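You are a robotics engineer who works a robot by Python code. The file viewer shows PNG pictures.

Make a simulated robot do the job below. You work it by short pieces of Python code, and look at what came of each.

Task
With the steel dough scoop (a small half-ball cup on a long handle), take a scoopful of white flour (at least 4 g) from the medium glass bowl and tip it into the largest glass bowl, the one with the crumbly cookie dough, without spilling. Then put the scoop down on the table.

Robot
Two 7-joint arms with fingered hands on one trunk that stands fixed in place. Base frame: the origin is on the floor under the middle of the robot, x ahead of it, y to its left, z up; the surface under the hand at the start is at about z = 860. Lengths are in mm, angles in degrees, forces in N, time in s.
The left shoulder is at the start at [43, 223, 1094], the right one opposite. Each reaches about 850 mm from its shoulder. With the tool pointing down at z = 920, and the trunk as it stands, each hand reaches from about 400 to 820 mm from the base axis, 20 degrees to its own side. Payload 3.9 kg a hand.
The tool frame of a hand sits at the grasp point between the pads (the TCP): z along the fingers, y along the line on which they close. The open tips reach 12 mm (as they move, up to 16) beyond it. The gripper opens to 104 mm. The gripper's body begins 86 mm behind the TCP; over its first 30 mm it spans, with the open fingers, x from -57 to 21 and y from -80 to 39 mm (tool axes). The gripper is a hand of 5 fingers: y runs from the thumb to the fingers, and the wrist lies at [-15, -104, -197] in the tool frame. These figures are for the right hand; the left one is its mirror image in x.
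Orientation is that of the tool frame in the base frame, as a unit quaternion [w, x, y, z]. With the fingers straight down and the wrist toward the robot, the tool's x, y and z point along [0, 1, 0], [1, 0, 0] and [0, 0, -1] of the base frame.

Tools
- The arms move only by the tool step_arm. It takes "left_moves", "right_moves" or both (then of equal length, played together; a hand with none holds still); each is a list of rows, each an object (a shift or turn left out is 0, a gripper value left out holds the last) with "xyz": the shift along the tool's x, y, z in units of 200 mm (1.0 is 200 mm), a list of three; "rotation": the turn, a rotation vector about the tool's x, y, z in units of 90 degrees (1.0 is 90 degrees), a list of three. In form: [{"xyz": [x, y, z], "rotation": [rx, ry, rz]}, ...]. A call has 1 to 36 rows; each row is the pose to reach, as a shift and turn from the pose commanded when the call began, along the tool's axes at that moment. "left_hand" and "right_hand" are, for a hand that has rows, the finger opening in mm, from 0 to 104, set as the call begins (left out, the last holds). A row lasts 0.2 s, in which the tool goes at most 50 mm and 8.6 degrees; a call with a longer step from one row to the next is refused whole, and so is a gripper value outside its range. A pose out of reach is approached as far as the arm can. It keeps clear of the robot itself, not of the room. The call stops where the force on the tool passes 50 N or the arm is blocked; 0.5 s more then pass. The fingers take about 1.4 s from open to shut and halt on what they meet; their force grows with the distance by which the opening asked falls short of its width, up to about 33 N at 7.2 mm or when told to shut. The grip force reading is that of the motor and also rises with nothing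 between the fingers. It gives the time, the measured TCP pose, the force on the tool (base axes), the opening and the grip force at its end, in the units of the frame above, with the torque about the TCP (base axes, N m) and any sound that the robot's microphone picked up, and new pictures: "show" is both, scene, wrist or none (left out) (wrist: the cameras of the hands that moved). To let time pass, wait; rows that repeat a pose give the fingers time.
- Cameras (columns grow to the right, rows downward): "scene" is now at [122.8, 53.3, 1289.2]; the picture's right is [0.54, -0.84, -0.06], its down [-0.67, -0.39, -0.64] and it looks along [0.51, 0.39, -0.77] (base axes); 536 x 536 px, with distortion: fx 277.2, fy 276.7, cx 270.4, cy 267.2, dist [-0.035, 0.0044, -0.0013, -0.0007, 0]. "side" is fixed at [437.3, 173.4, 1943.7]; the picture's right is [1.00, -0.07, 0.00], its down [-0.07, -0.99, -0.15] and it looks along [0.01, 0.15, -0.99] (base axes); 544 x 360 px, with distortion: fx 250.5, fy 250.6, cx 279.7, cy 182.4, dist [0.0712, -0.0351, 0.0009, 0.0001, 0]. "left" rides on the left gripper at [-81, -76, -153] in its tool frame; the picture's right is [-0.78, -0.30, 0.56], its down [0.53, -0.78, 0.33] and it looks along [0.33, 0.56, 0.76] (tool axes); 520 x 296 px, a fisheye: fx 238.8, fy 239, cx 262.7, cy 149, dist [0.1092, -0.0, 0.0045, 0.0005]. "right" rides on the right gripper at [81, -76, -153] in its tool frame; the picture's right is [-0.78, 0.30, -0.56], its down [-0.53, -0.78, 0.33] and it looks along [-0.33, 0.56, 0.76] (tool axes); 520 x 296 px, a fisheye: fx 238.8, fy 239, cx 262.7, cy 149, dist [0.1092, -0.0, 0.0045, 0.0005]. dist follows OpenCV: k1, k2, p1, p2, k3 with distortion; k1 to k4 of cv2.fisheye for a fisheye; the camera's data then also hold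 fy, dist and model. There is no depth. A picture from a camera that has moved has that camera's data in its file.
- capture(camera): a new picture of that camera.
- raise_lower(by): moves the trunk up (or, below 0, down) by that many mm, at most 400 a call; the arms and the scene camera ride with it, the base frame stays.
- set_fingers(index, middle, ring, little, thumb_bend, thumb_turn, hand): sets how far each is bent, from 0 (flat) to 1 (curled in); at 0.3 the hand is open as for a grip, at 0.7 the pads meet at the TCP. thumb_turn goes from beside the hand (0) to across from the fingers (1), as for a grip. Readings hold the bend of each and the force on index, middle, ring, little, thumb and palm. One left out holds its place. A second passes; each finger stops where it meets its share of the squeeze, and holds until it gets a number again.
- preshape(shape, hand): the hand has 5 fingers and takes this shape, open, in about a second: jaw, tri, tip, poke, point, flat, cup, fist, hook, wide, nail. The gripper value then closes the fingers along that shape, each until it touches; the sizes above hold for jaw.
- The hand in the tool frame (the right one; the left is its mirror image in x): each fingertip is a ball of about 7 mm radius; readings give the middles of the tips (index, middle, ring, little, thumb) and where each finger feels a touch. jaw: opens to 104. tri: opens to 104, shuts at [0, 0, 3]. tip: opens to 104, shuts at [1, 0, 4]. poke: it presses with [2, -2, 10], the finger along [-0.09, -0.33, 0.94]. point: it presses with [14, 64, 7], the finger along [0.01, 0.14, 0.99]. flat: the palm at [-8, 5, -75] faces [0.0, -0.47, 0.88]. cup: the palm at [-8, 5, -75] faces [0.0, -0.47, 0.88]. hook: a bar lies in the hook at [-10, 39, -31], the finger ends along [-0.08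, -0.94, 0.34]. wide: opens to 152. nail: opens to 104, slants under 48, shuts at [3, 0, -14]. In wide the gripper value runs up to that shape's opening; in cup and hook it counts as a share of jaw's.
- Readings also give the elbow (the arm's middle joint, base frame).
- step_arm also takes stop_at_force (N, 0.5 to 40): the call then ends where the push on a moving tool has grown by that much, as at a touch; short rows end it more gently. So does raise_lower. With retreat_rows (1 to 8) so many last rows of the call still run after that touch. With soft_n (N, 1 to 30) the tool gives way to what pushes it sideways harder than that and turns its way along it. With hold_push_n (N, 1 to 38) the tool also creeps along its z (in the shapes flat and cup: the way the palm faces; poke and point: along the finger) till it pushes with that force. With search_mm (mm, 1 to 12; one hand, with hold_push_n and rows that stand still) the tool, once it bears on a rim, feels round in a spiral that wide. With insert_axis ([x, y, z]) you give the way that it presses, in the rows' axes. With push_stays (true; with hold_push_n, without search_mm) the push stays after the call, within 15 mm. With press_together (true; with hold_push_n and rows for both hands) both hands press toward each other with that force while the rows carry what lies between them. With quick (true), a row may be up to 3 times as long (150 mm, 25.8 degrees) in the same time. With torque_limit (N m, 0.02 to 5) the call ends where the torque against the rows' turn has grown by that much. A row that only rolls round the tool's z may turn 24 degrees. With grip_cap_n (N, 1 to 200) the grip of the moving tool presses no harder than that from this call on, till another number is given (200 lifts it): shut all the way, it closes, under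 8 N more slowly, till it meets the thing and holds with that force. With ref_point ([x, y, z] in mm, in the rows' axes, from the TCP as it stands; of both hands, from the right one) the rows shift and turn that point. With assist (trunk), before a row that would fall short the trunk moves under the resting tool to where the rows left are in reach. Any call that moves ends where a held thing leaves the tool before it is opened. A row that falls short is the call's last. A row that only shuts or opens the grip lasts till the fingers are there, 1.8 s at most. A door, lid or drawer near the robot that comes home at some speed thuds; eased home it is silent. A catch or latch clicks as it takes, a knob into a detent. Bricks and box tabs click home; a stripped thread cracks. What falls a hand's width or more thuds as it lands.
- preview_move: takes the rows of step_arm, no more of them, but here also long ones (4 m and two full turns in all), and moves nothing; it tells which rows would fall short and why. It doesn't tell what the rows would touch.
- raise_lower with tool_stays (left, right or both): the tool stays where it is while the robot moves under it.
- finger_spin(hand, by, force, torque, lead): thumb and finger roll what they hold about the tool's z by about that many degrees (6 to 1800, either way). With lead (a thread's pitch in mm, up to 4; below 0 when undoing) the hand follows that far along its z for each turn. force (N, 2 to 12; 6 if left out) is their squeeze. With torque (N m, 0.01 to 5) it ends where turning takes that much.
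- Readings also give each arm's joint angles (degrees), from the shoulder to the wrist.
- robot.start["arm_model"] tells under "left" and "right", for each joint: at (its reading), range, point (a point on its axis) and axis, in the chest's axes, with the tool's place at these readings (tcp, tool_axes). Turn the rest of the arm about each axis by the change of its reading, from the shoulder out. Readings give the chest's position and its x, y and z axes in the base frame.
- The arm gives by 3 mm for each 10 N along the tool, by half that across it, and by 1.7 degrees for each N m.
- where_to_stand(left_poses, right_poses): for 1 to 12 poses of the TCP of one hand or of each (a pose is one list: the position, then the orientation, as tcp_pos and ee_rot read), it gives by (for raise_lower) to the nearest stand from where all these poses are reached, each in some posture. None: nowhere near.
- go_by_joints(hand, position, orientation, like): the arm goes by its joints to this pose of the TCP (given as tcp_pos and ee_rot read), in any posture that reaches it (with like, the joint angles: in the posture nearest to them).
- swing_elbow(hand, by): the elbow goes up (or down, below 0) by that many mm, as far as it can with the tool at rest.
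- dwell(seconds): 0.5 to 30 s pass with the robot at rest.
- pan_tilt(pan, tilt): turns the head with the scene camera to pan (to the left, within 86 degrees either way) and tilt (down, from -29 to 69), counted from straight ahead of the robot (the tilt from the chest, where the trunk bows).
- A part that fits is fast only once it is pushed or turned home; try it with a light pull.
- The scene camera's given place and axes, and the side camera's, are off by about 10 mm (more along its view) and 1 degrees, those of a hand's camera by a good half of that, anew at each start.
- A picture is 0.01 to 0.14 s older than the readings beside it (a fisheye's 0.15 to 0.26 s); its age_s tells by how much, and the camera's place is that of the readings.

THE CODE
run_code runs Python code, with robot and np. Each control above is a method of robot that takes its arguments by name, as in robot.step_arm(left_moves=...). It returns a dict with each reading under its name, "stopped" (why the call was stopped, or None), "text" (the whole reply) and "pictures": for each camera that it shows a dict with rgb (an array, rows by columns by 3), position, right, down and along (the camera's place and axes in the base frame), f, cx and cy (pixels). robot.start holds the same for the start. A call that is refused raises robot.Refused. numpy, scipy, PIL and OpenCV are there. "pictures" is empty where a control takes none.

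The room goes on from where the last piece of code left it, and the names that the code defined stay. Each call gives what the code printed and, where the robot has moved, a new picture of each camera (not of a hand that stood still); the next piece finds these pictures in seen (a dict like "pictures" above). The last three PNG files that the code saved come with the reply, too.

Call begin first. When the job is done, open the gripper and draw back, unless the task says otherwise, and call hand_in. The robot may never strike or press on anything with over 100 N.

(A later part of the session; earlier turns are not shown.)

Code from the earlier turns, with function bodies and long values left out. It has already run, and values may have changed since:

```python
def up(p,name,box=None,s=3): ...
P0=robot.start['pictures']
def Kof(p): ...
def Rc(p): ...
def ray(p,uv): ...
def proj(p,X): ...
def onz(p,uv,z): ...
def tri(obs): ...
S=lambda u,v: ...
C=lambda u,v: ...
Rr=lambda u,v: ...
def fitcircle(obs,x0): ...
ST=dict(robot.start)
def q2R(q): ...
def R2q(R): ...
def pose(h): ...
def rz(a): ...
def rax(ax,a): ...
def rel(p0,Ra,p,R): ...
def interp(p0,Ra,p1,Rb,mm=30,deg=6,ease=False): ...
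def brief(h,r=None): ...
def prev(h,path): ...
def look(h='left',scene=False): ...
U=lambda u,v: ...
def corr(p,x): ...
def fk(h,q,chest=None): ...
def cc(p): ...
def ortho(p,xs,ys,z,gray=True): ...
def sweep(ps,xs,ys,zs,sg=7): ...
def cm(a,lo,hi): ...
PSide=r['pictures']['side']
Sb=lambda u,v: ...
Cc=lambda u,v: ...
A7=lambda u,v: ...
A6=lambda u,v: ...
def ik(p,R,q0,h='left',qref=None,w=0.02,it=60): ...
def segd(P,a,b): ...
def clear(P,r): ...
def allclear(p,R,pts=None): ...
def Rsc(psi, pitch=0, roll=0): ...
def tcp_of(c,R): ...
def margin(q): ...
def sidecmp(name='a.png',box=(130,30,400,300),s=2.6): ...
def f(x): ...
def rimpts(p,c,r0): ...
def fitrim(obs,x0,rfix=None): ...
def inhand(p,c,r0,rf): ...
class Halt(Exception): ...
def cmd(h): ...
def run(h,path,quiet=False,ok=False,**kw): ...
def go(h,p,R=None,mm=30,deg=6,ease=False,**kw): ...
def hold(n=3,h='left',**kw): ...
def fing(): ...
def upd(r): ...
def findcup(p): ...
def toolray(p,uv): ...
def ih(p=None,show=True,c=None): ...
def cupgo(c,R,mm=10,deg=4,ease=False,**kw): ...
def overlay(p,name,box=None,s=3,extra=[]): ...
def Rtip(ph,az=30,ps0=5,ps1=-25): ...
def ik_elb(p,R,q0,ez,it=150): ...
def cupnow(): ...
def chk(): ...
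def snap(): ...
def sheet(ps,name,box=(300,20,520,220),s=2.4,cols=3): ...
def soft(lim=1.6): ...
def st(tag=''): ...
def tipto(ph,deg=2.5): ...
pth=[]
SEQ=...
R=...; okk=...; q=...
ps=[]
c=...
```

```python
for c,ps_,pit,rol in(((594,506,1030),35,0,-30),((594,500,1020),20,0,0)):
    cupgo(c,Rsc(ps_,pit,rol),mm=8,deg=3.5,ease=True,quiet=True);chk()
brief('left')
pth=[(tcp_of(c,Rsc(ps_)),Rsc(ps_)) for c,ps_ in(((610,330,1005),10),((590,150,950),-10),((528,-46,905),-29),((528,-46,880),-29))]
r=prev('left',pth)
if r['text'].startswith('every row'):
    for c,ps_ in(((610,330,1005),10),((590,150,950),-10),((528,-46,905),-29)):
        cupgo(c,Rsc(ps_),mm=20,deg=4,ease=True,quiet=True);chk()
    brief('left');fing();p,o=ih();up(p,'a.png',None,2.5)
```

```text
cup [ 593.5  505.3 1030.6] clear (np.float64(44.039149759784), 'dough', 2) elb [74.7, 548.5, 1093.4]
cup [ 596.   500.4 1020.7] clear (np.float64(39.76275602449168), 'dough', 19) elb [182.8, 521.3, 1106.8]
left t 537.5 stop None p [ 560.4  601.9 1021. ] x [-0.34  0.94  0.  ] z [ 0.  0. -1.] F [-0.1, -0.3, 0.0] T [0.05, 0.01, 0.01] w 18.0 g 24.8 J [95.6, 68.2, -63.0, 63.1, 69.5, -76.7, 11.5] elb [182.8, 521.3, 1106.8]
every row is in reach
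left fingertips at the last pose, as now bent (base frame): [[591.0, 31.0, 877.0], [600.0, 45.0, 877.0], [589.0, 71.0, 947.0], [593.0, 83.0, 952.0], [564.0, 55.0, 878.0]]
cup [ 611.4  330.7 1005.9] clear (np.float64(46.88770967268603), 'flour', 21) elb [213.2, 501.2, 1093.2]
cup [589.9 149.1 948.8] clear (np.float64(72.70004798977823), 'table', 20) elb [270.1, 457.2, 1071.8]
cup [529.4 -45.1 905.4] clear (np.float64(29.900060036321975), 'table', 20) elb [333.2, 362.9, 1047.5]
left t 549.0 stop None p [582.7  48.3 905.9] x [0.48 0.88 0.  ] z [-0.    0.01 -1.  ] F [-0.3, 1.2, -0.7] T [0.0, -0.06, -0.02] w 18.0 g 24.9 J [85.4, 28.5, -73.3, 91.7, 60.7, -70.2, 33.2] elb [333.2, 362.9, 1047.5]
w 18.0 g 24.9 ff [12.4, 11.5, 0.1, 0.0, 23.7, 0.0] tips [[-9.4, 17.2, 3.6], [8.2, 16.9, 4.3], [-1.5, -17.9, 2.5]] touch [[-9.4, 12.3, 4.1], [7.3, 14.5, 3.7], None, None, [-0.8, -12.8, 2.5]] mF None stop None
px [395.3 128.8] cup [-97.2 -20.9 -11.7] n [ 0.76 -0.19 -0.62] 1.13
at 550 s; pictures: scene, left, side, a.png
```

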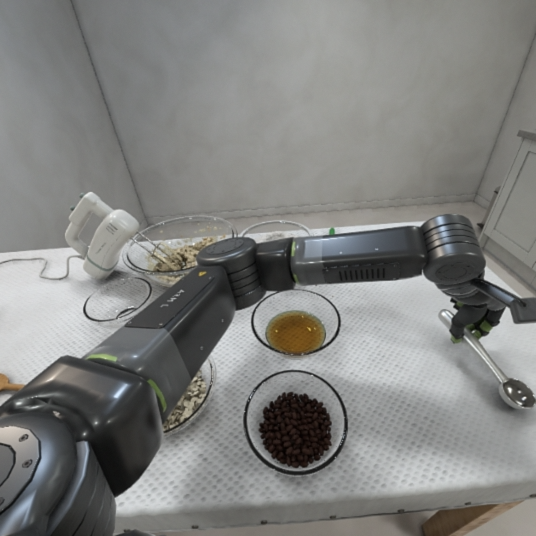

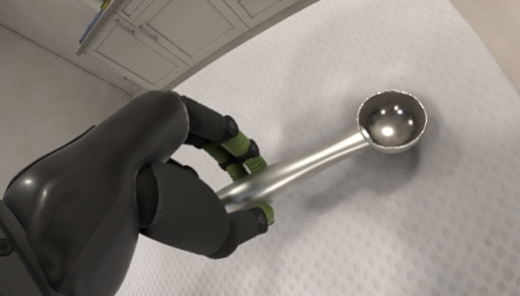

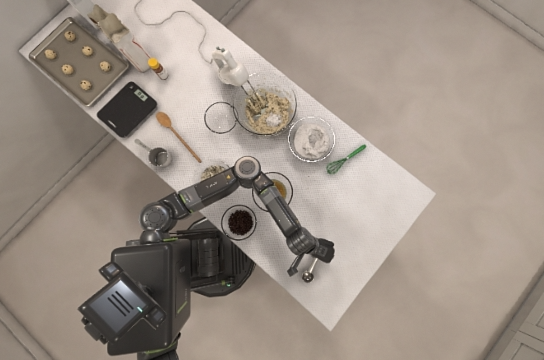

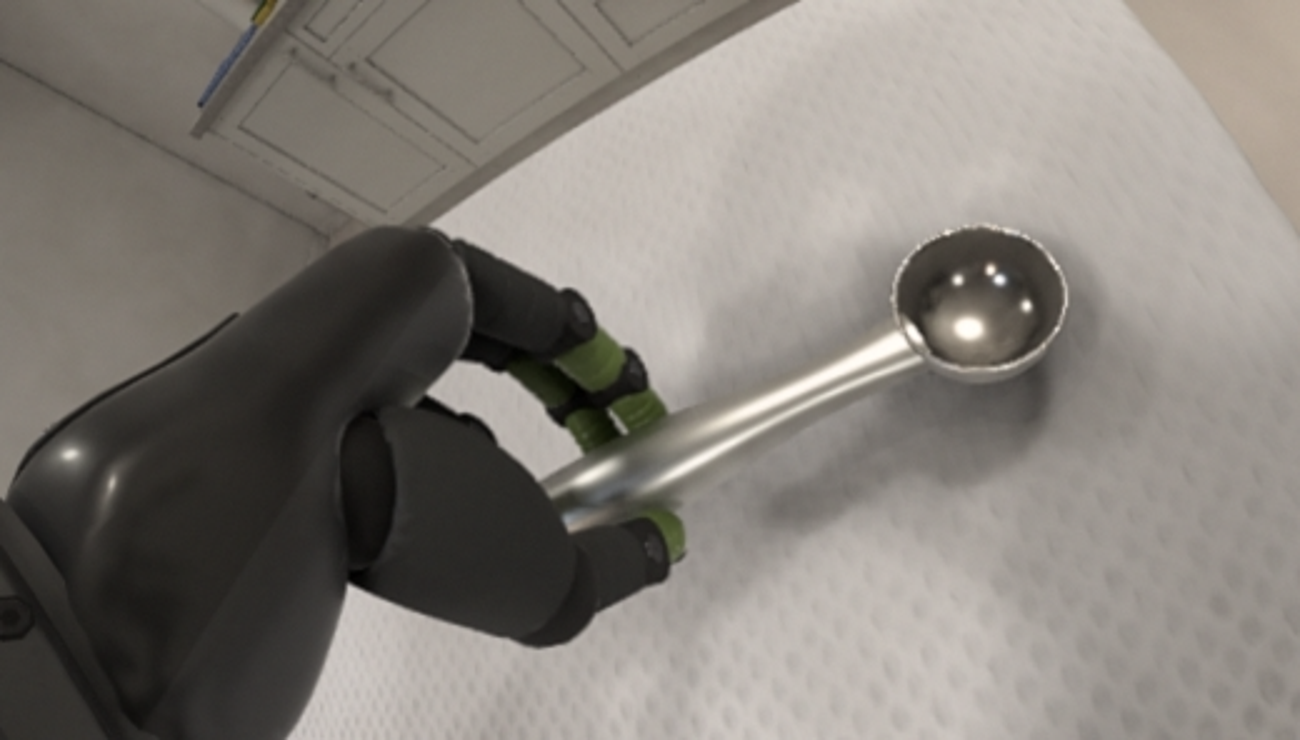

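```python
R=Rsc(-29,-9)
go('left',[583,50,892],R,mm=4,deg=2,quiet=True);fing()
go('left',[583,50,878],R,mm=2,quiet=True);upd(robot.dwell(seconds=1.5));fing();print(pose('left')[0])
go('left',[583,50,874.5],R,mm=1,quiet=True,stop_at_force=3,ok=True);upd(robot.dwell(seconds=1.5));fing();print(pose('left')[0])
p=snap();up(p,'a.png',None,2.5)
```

```text
w 18.0 g 25.2 ff [12.5, 11.4, 0.0, 0.0, 23.6, 0.0] tips [[-9.4, 17.2, 3.6], [8.2, 16.9, 4.3], [-1.5, -17.9, 2.5]] touch [[-9.1, 12.8, 3.5], [7.6, 13.9, 3.7], None, None, [-1.0, -13.2, 3.7]] mF None stop None
w 18.6 g 24.8 ff [13.1, 10.0, 0.1, 0.0, 22.9, 0.0] tips [[-8.8, 16.6, 4.2], [9.4, 17.2, 3.8], [-0.3, -17.2, 3.8]] touch [[-8.8, 13.4, 4.2], [8.4, 13.2, 4.0], None, None, [-0.3, -12.9, 2.9]] mF [0.27, 0.05, -0.84] stop None
[583.3  50.2 878.5]
w 18.7 g 25.2 ff [13.1, 11.3, 0.0, 0.0, 24.5, 0.1] tips [[-8.8, 16.6, 4.2], [9.1, 16.8, 4.0], [-0.3, -17.2, 3.8]] touch [[-8.2, 13.4, 3.8], [9.3, 13.5, 3.4], None, None, [-0.2, -13.3, 3.3]] mF [0.17, -0.47, 0.75] stop None
[583.5  51.6 874. ]
at 557 s; pictures: scene, left, side, a.png
```

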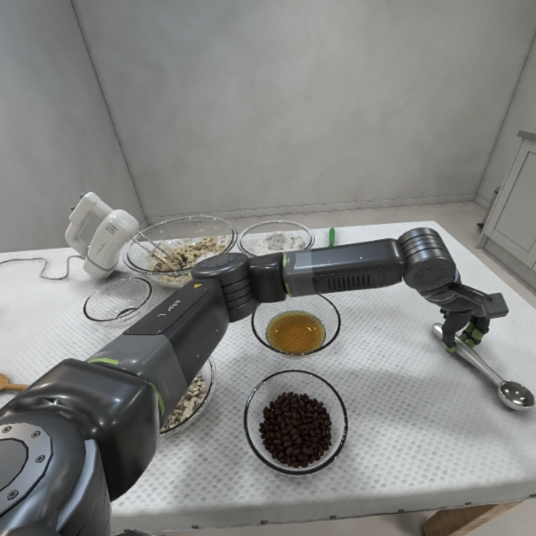

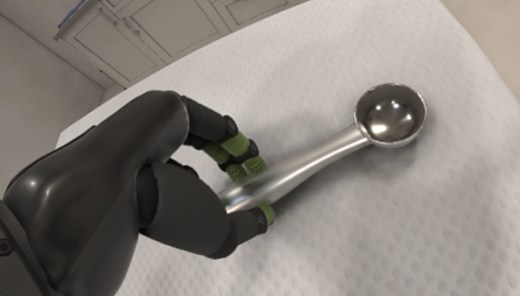

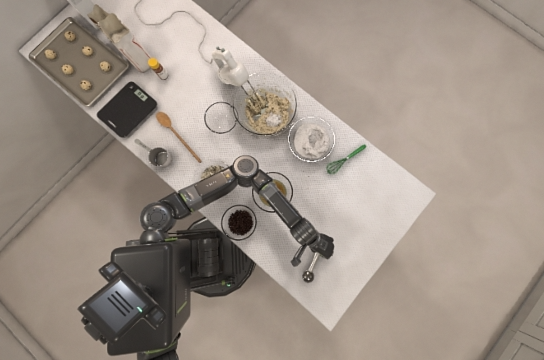

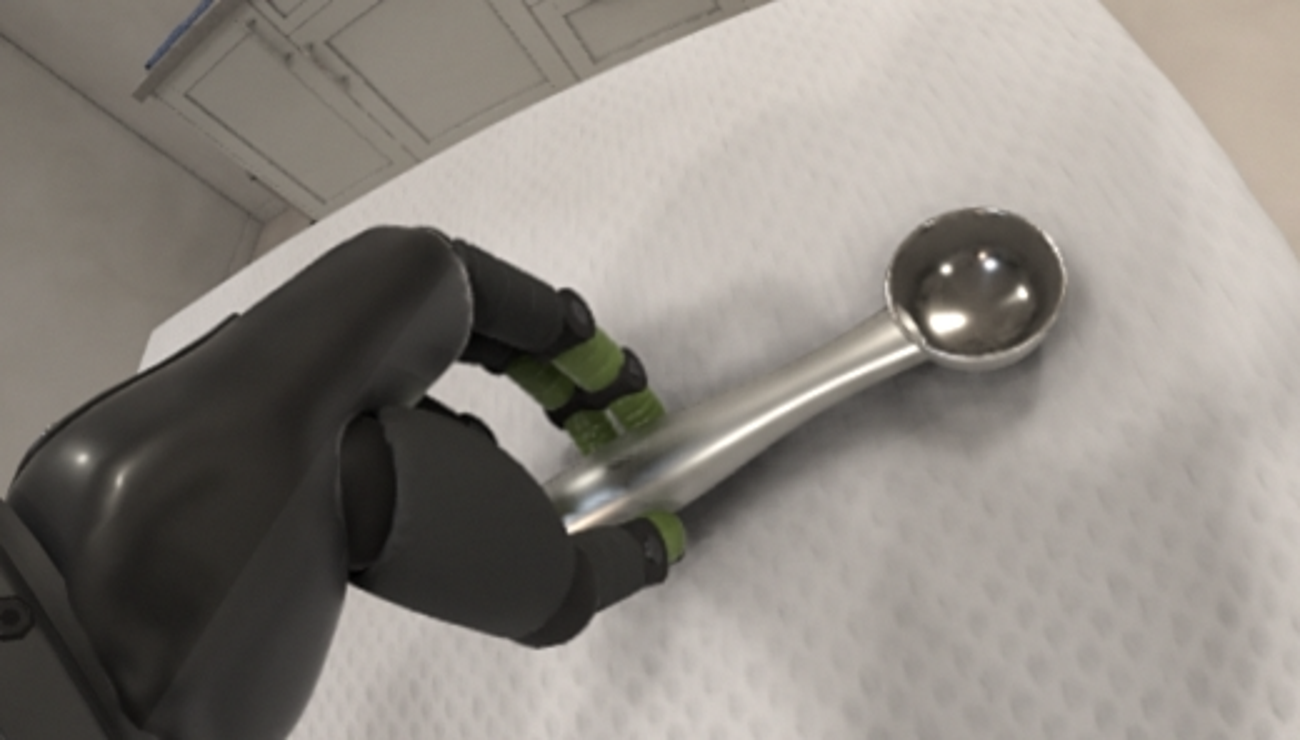

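```python
for w in(20,28,40,70):
    hold(3,left_hand=w)
fing()
p0,R=cmd('left')
go('left',p0+[0,0,70],mm=12,quiet=True);Q0=snap()
go('left',[540,300,1060],Rsc(0),mm=25,deg=5,left_hand=104,quiet=True);chk()
go('left',[560,560,1060],Rsc(20),mm=25,deg=5,quiet=True);chk();Q1=look()
go('left',[480,660,1100],Rsc(0),mm=25,deg=5,quiet=True);chk();Q2=look()
go('left',[440,560,1070],Rsc(0),mm=25,deg=5,quiet=True);chk();Q3=look()
up(Q1,'a.png',None,2.5);up(Q2,'b.png',None,2.5);up(Q3,'c.png',None,2.5)
```

```text
w 68.9 g 0.0 ff [0.0, 0.1, 0.0, 0.0, 0.1, 0.0] tips [[-8.8, 42.2, 4.4], [9.4, 42.5, 4.4], [0.2, -42.7, 3.4]] touch None mF [-0.14, -0.08, 0.09] stop None
cup [ 538.7  192.2 1059.9] clear (np.float64(121.89506343638251), 'flour', 18) elb [233.1, 486.9, 1114.0]
cup [ 596.3  460.3 1060.8] clear (np.float64(81.034484170583), 'dough', 19) elb [190.1, 518.1, 1112.6]
cup [ 477.4  552.5 1099.5] clear (np.float64(126.96852820634106), 'dough', 23) elb [168.9, 524.2, 1138.5]
cup [ 436.9  450.9 1067.1] clear (np.float64(85.94230359379918), 'dough', 21) elb [76.6, 549.2, 1105.8]
at 575 s; pictures: scene, left, side, a.png, b.png, c.png
```

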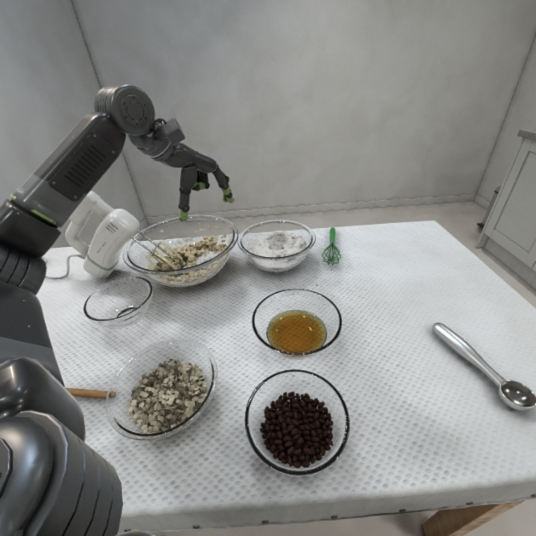

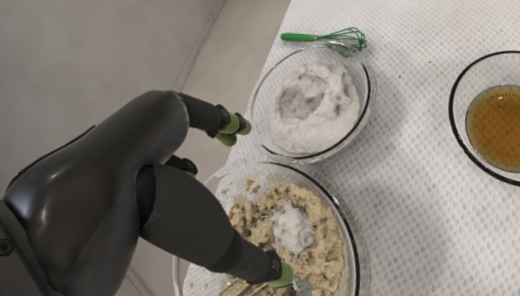

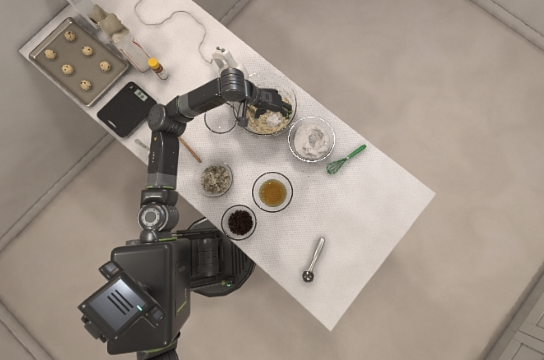

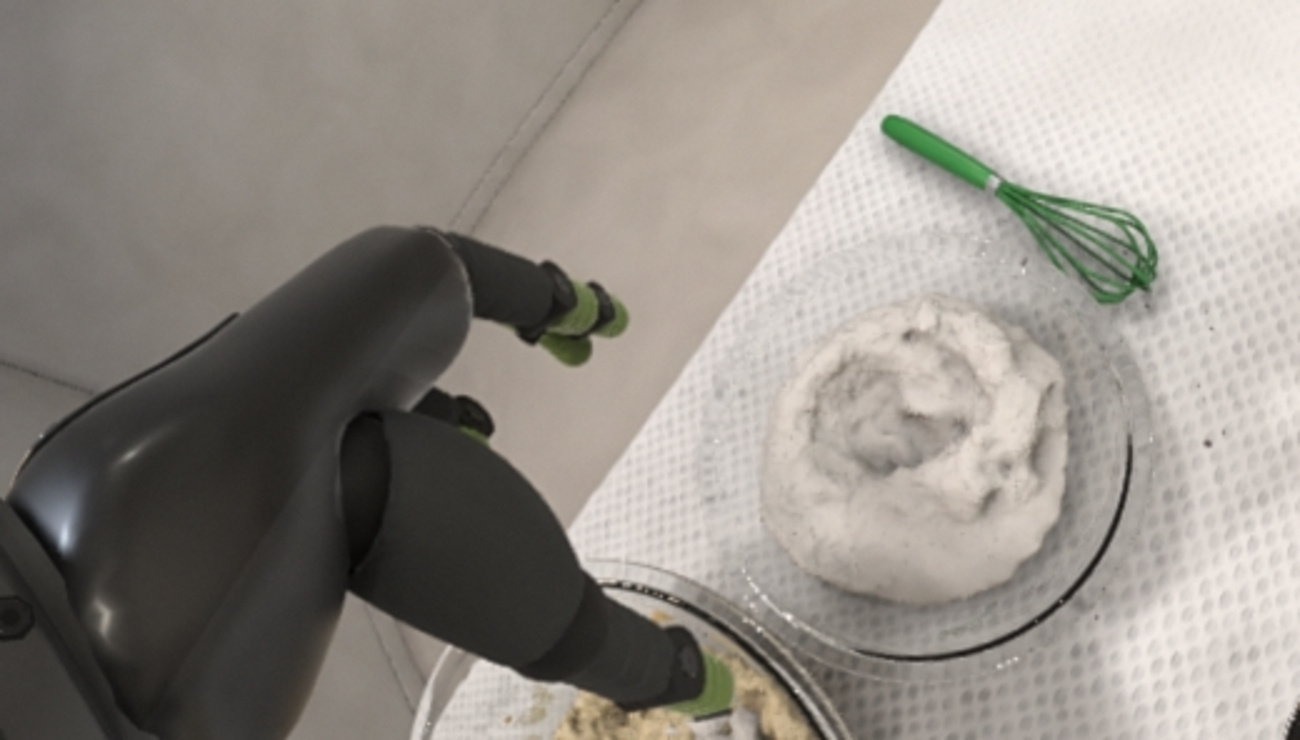

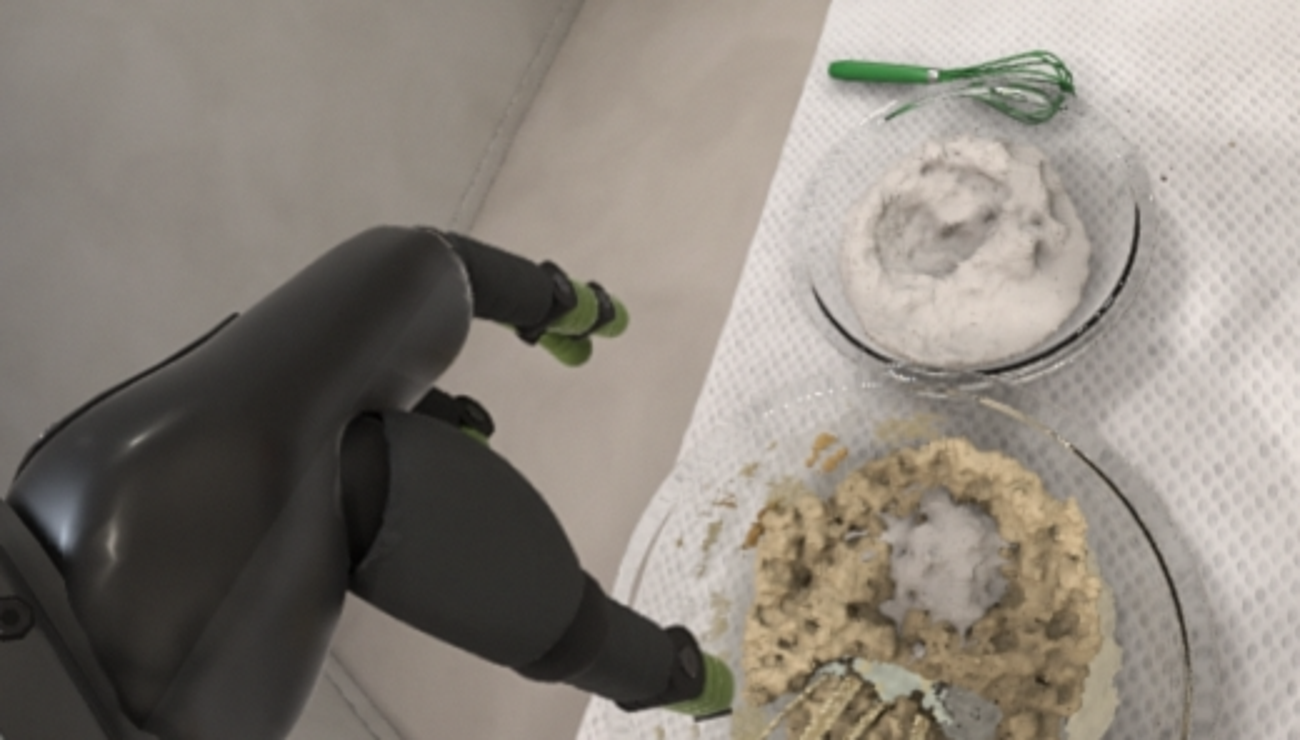

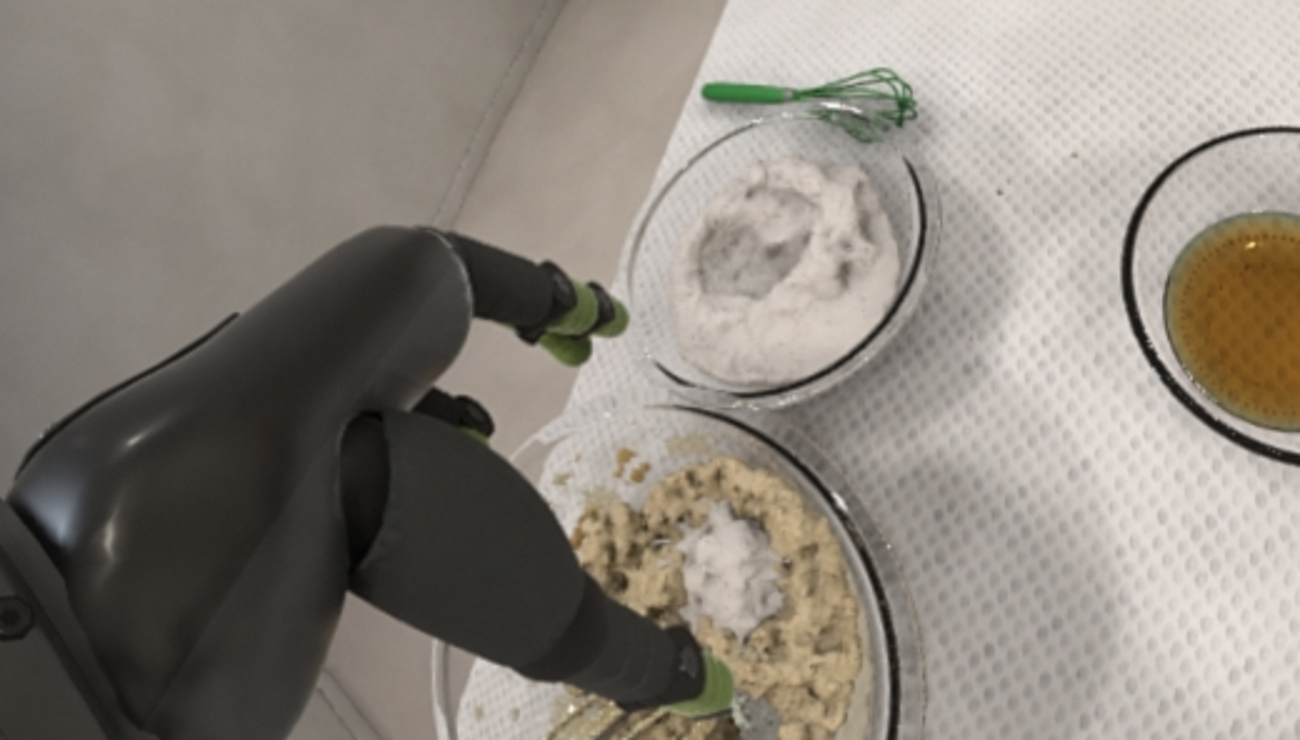

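```python
go('left',[430,330,1130],Rsc(0),mm=25,quiet=True);chk()
upd(robot.preshape(shape='jaw',hand='left'));upd(robot.dwell(seconds=2));brief('left')
n=robot.capture(camera='side')['pictures']['side']
a=P0['side']['rgb'].astype(float);b=n['rgb'].astype(float);b2=PSide['rgb'].astype(float)
cr=lambda x:x[10:310,110:400]
up(np.hstack([cr(b),cr(np.clip(128+2*(b-a),0,255))]),'a.png',None,2.6)
cr2=lambda x:x[40:190,190:380]
up(np.hstack([cr2(b),cr2(np.clip(128+2*(b-b2),0,255))]),'b.png',None,4)
```

```text
cup [ 430.9  220.9 1131.9] clear (np.float64(136.8799390394576), 'nuts', 33) elb [177.7, 517.2, 1134.4]
left t 581.2 stop None p [ 432.3  328.4 1132. ] x [0. 1. 0.] z [-0.  0. -1.] F [-0.2, -0.4, -0.5] T [-0.01, -0.02, 0.03] w 98.5 g 0.0 J [104.8, 67.4, -53.5, 111.8, 83.7, -103.3, 40.2] elb [177.7, 517.2, 1134.4]
at 581 s; pictures: scene, left, side, a.png, b.png
```

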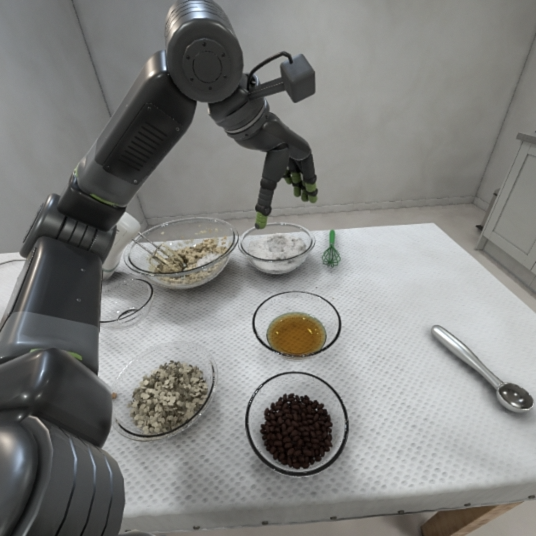

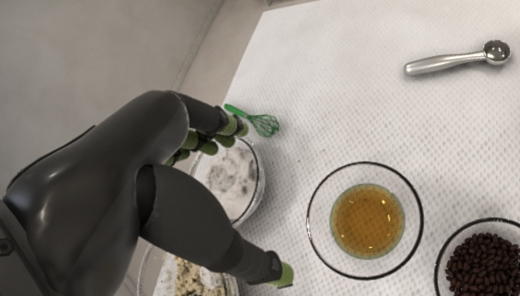

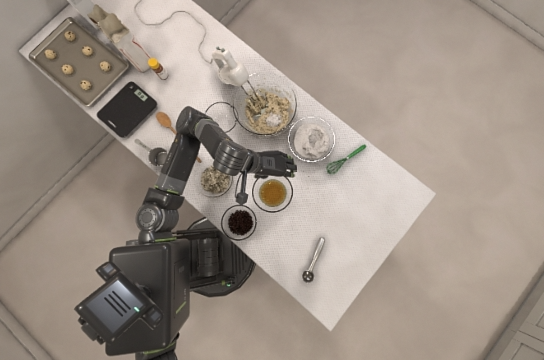

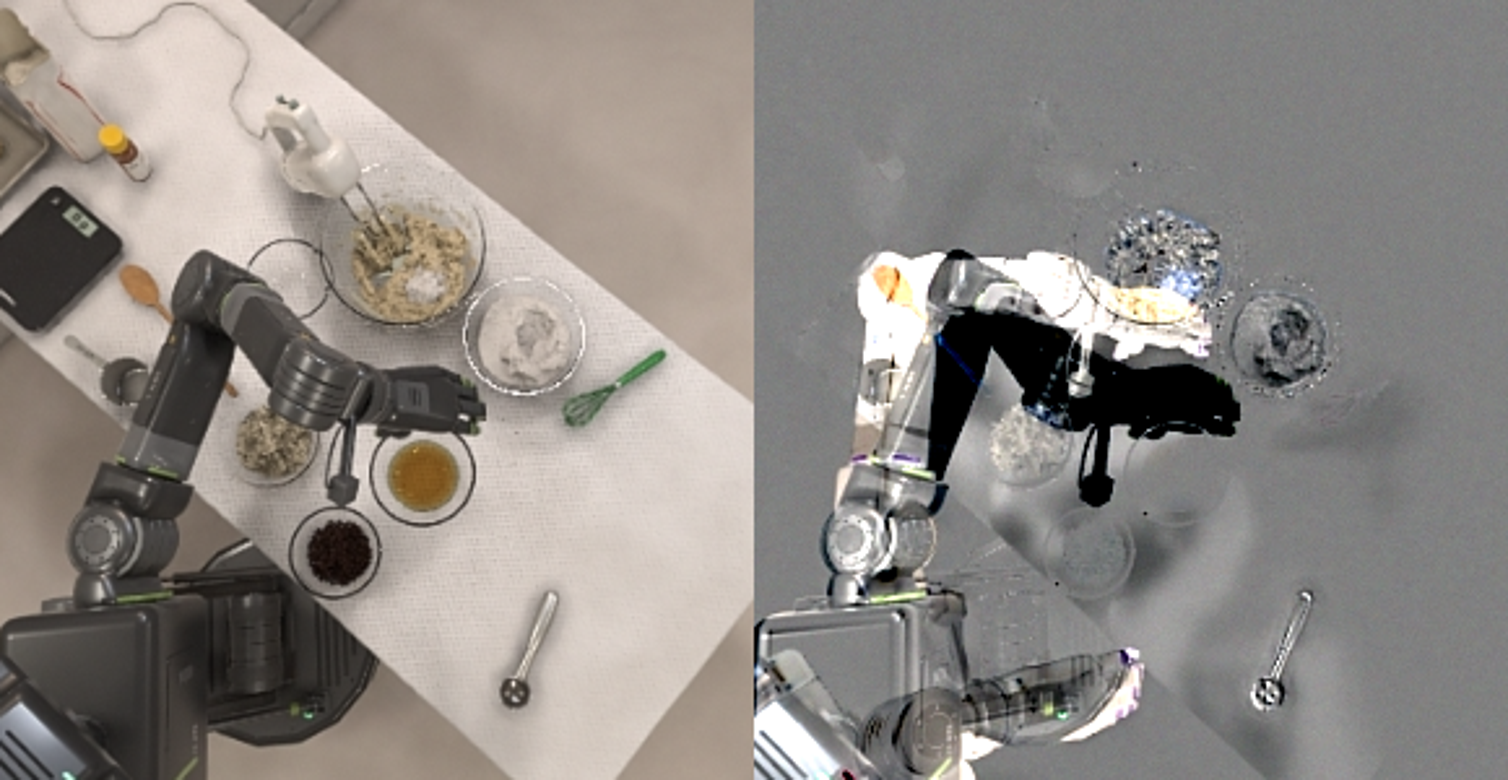

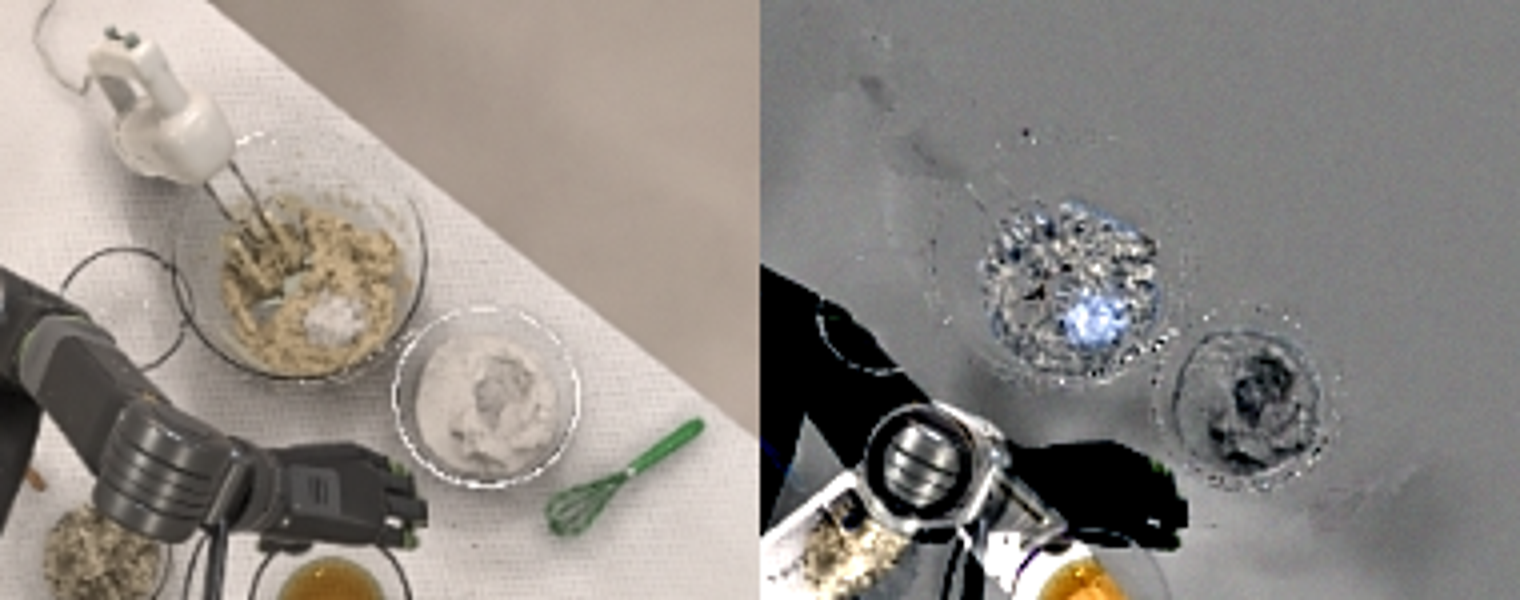

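Request:
hand_in()

```text
Handed in.
```

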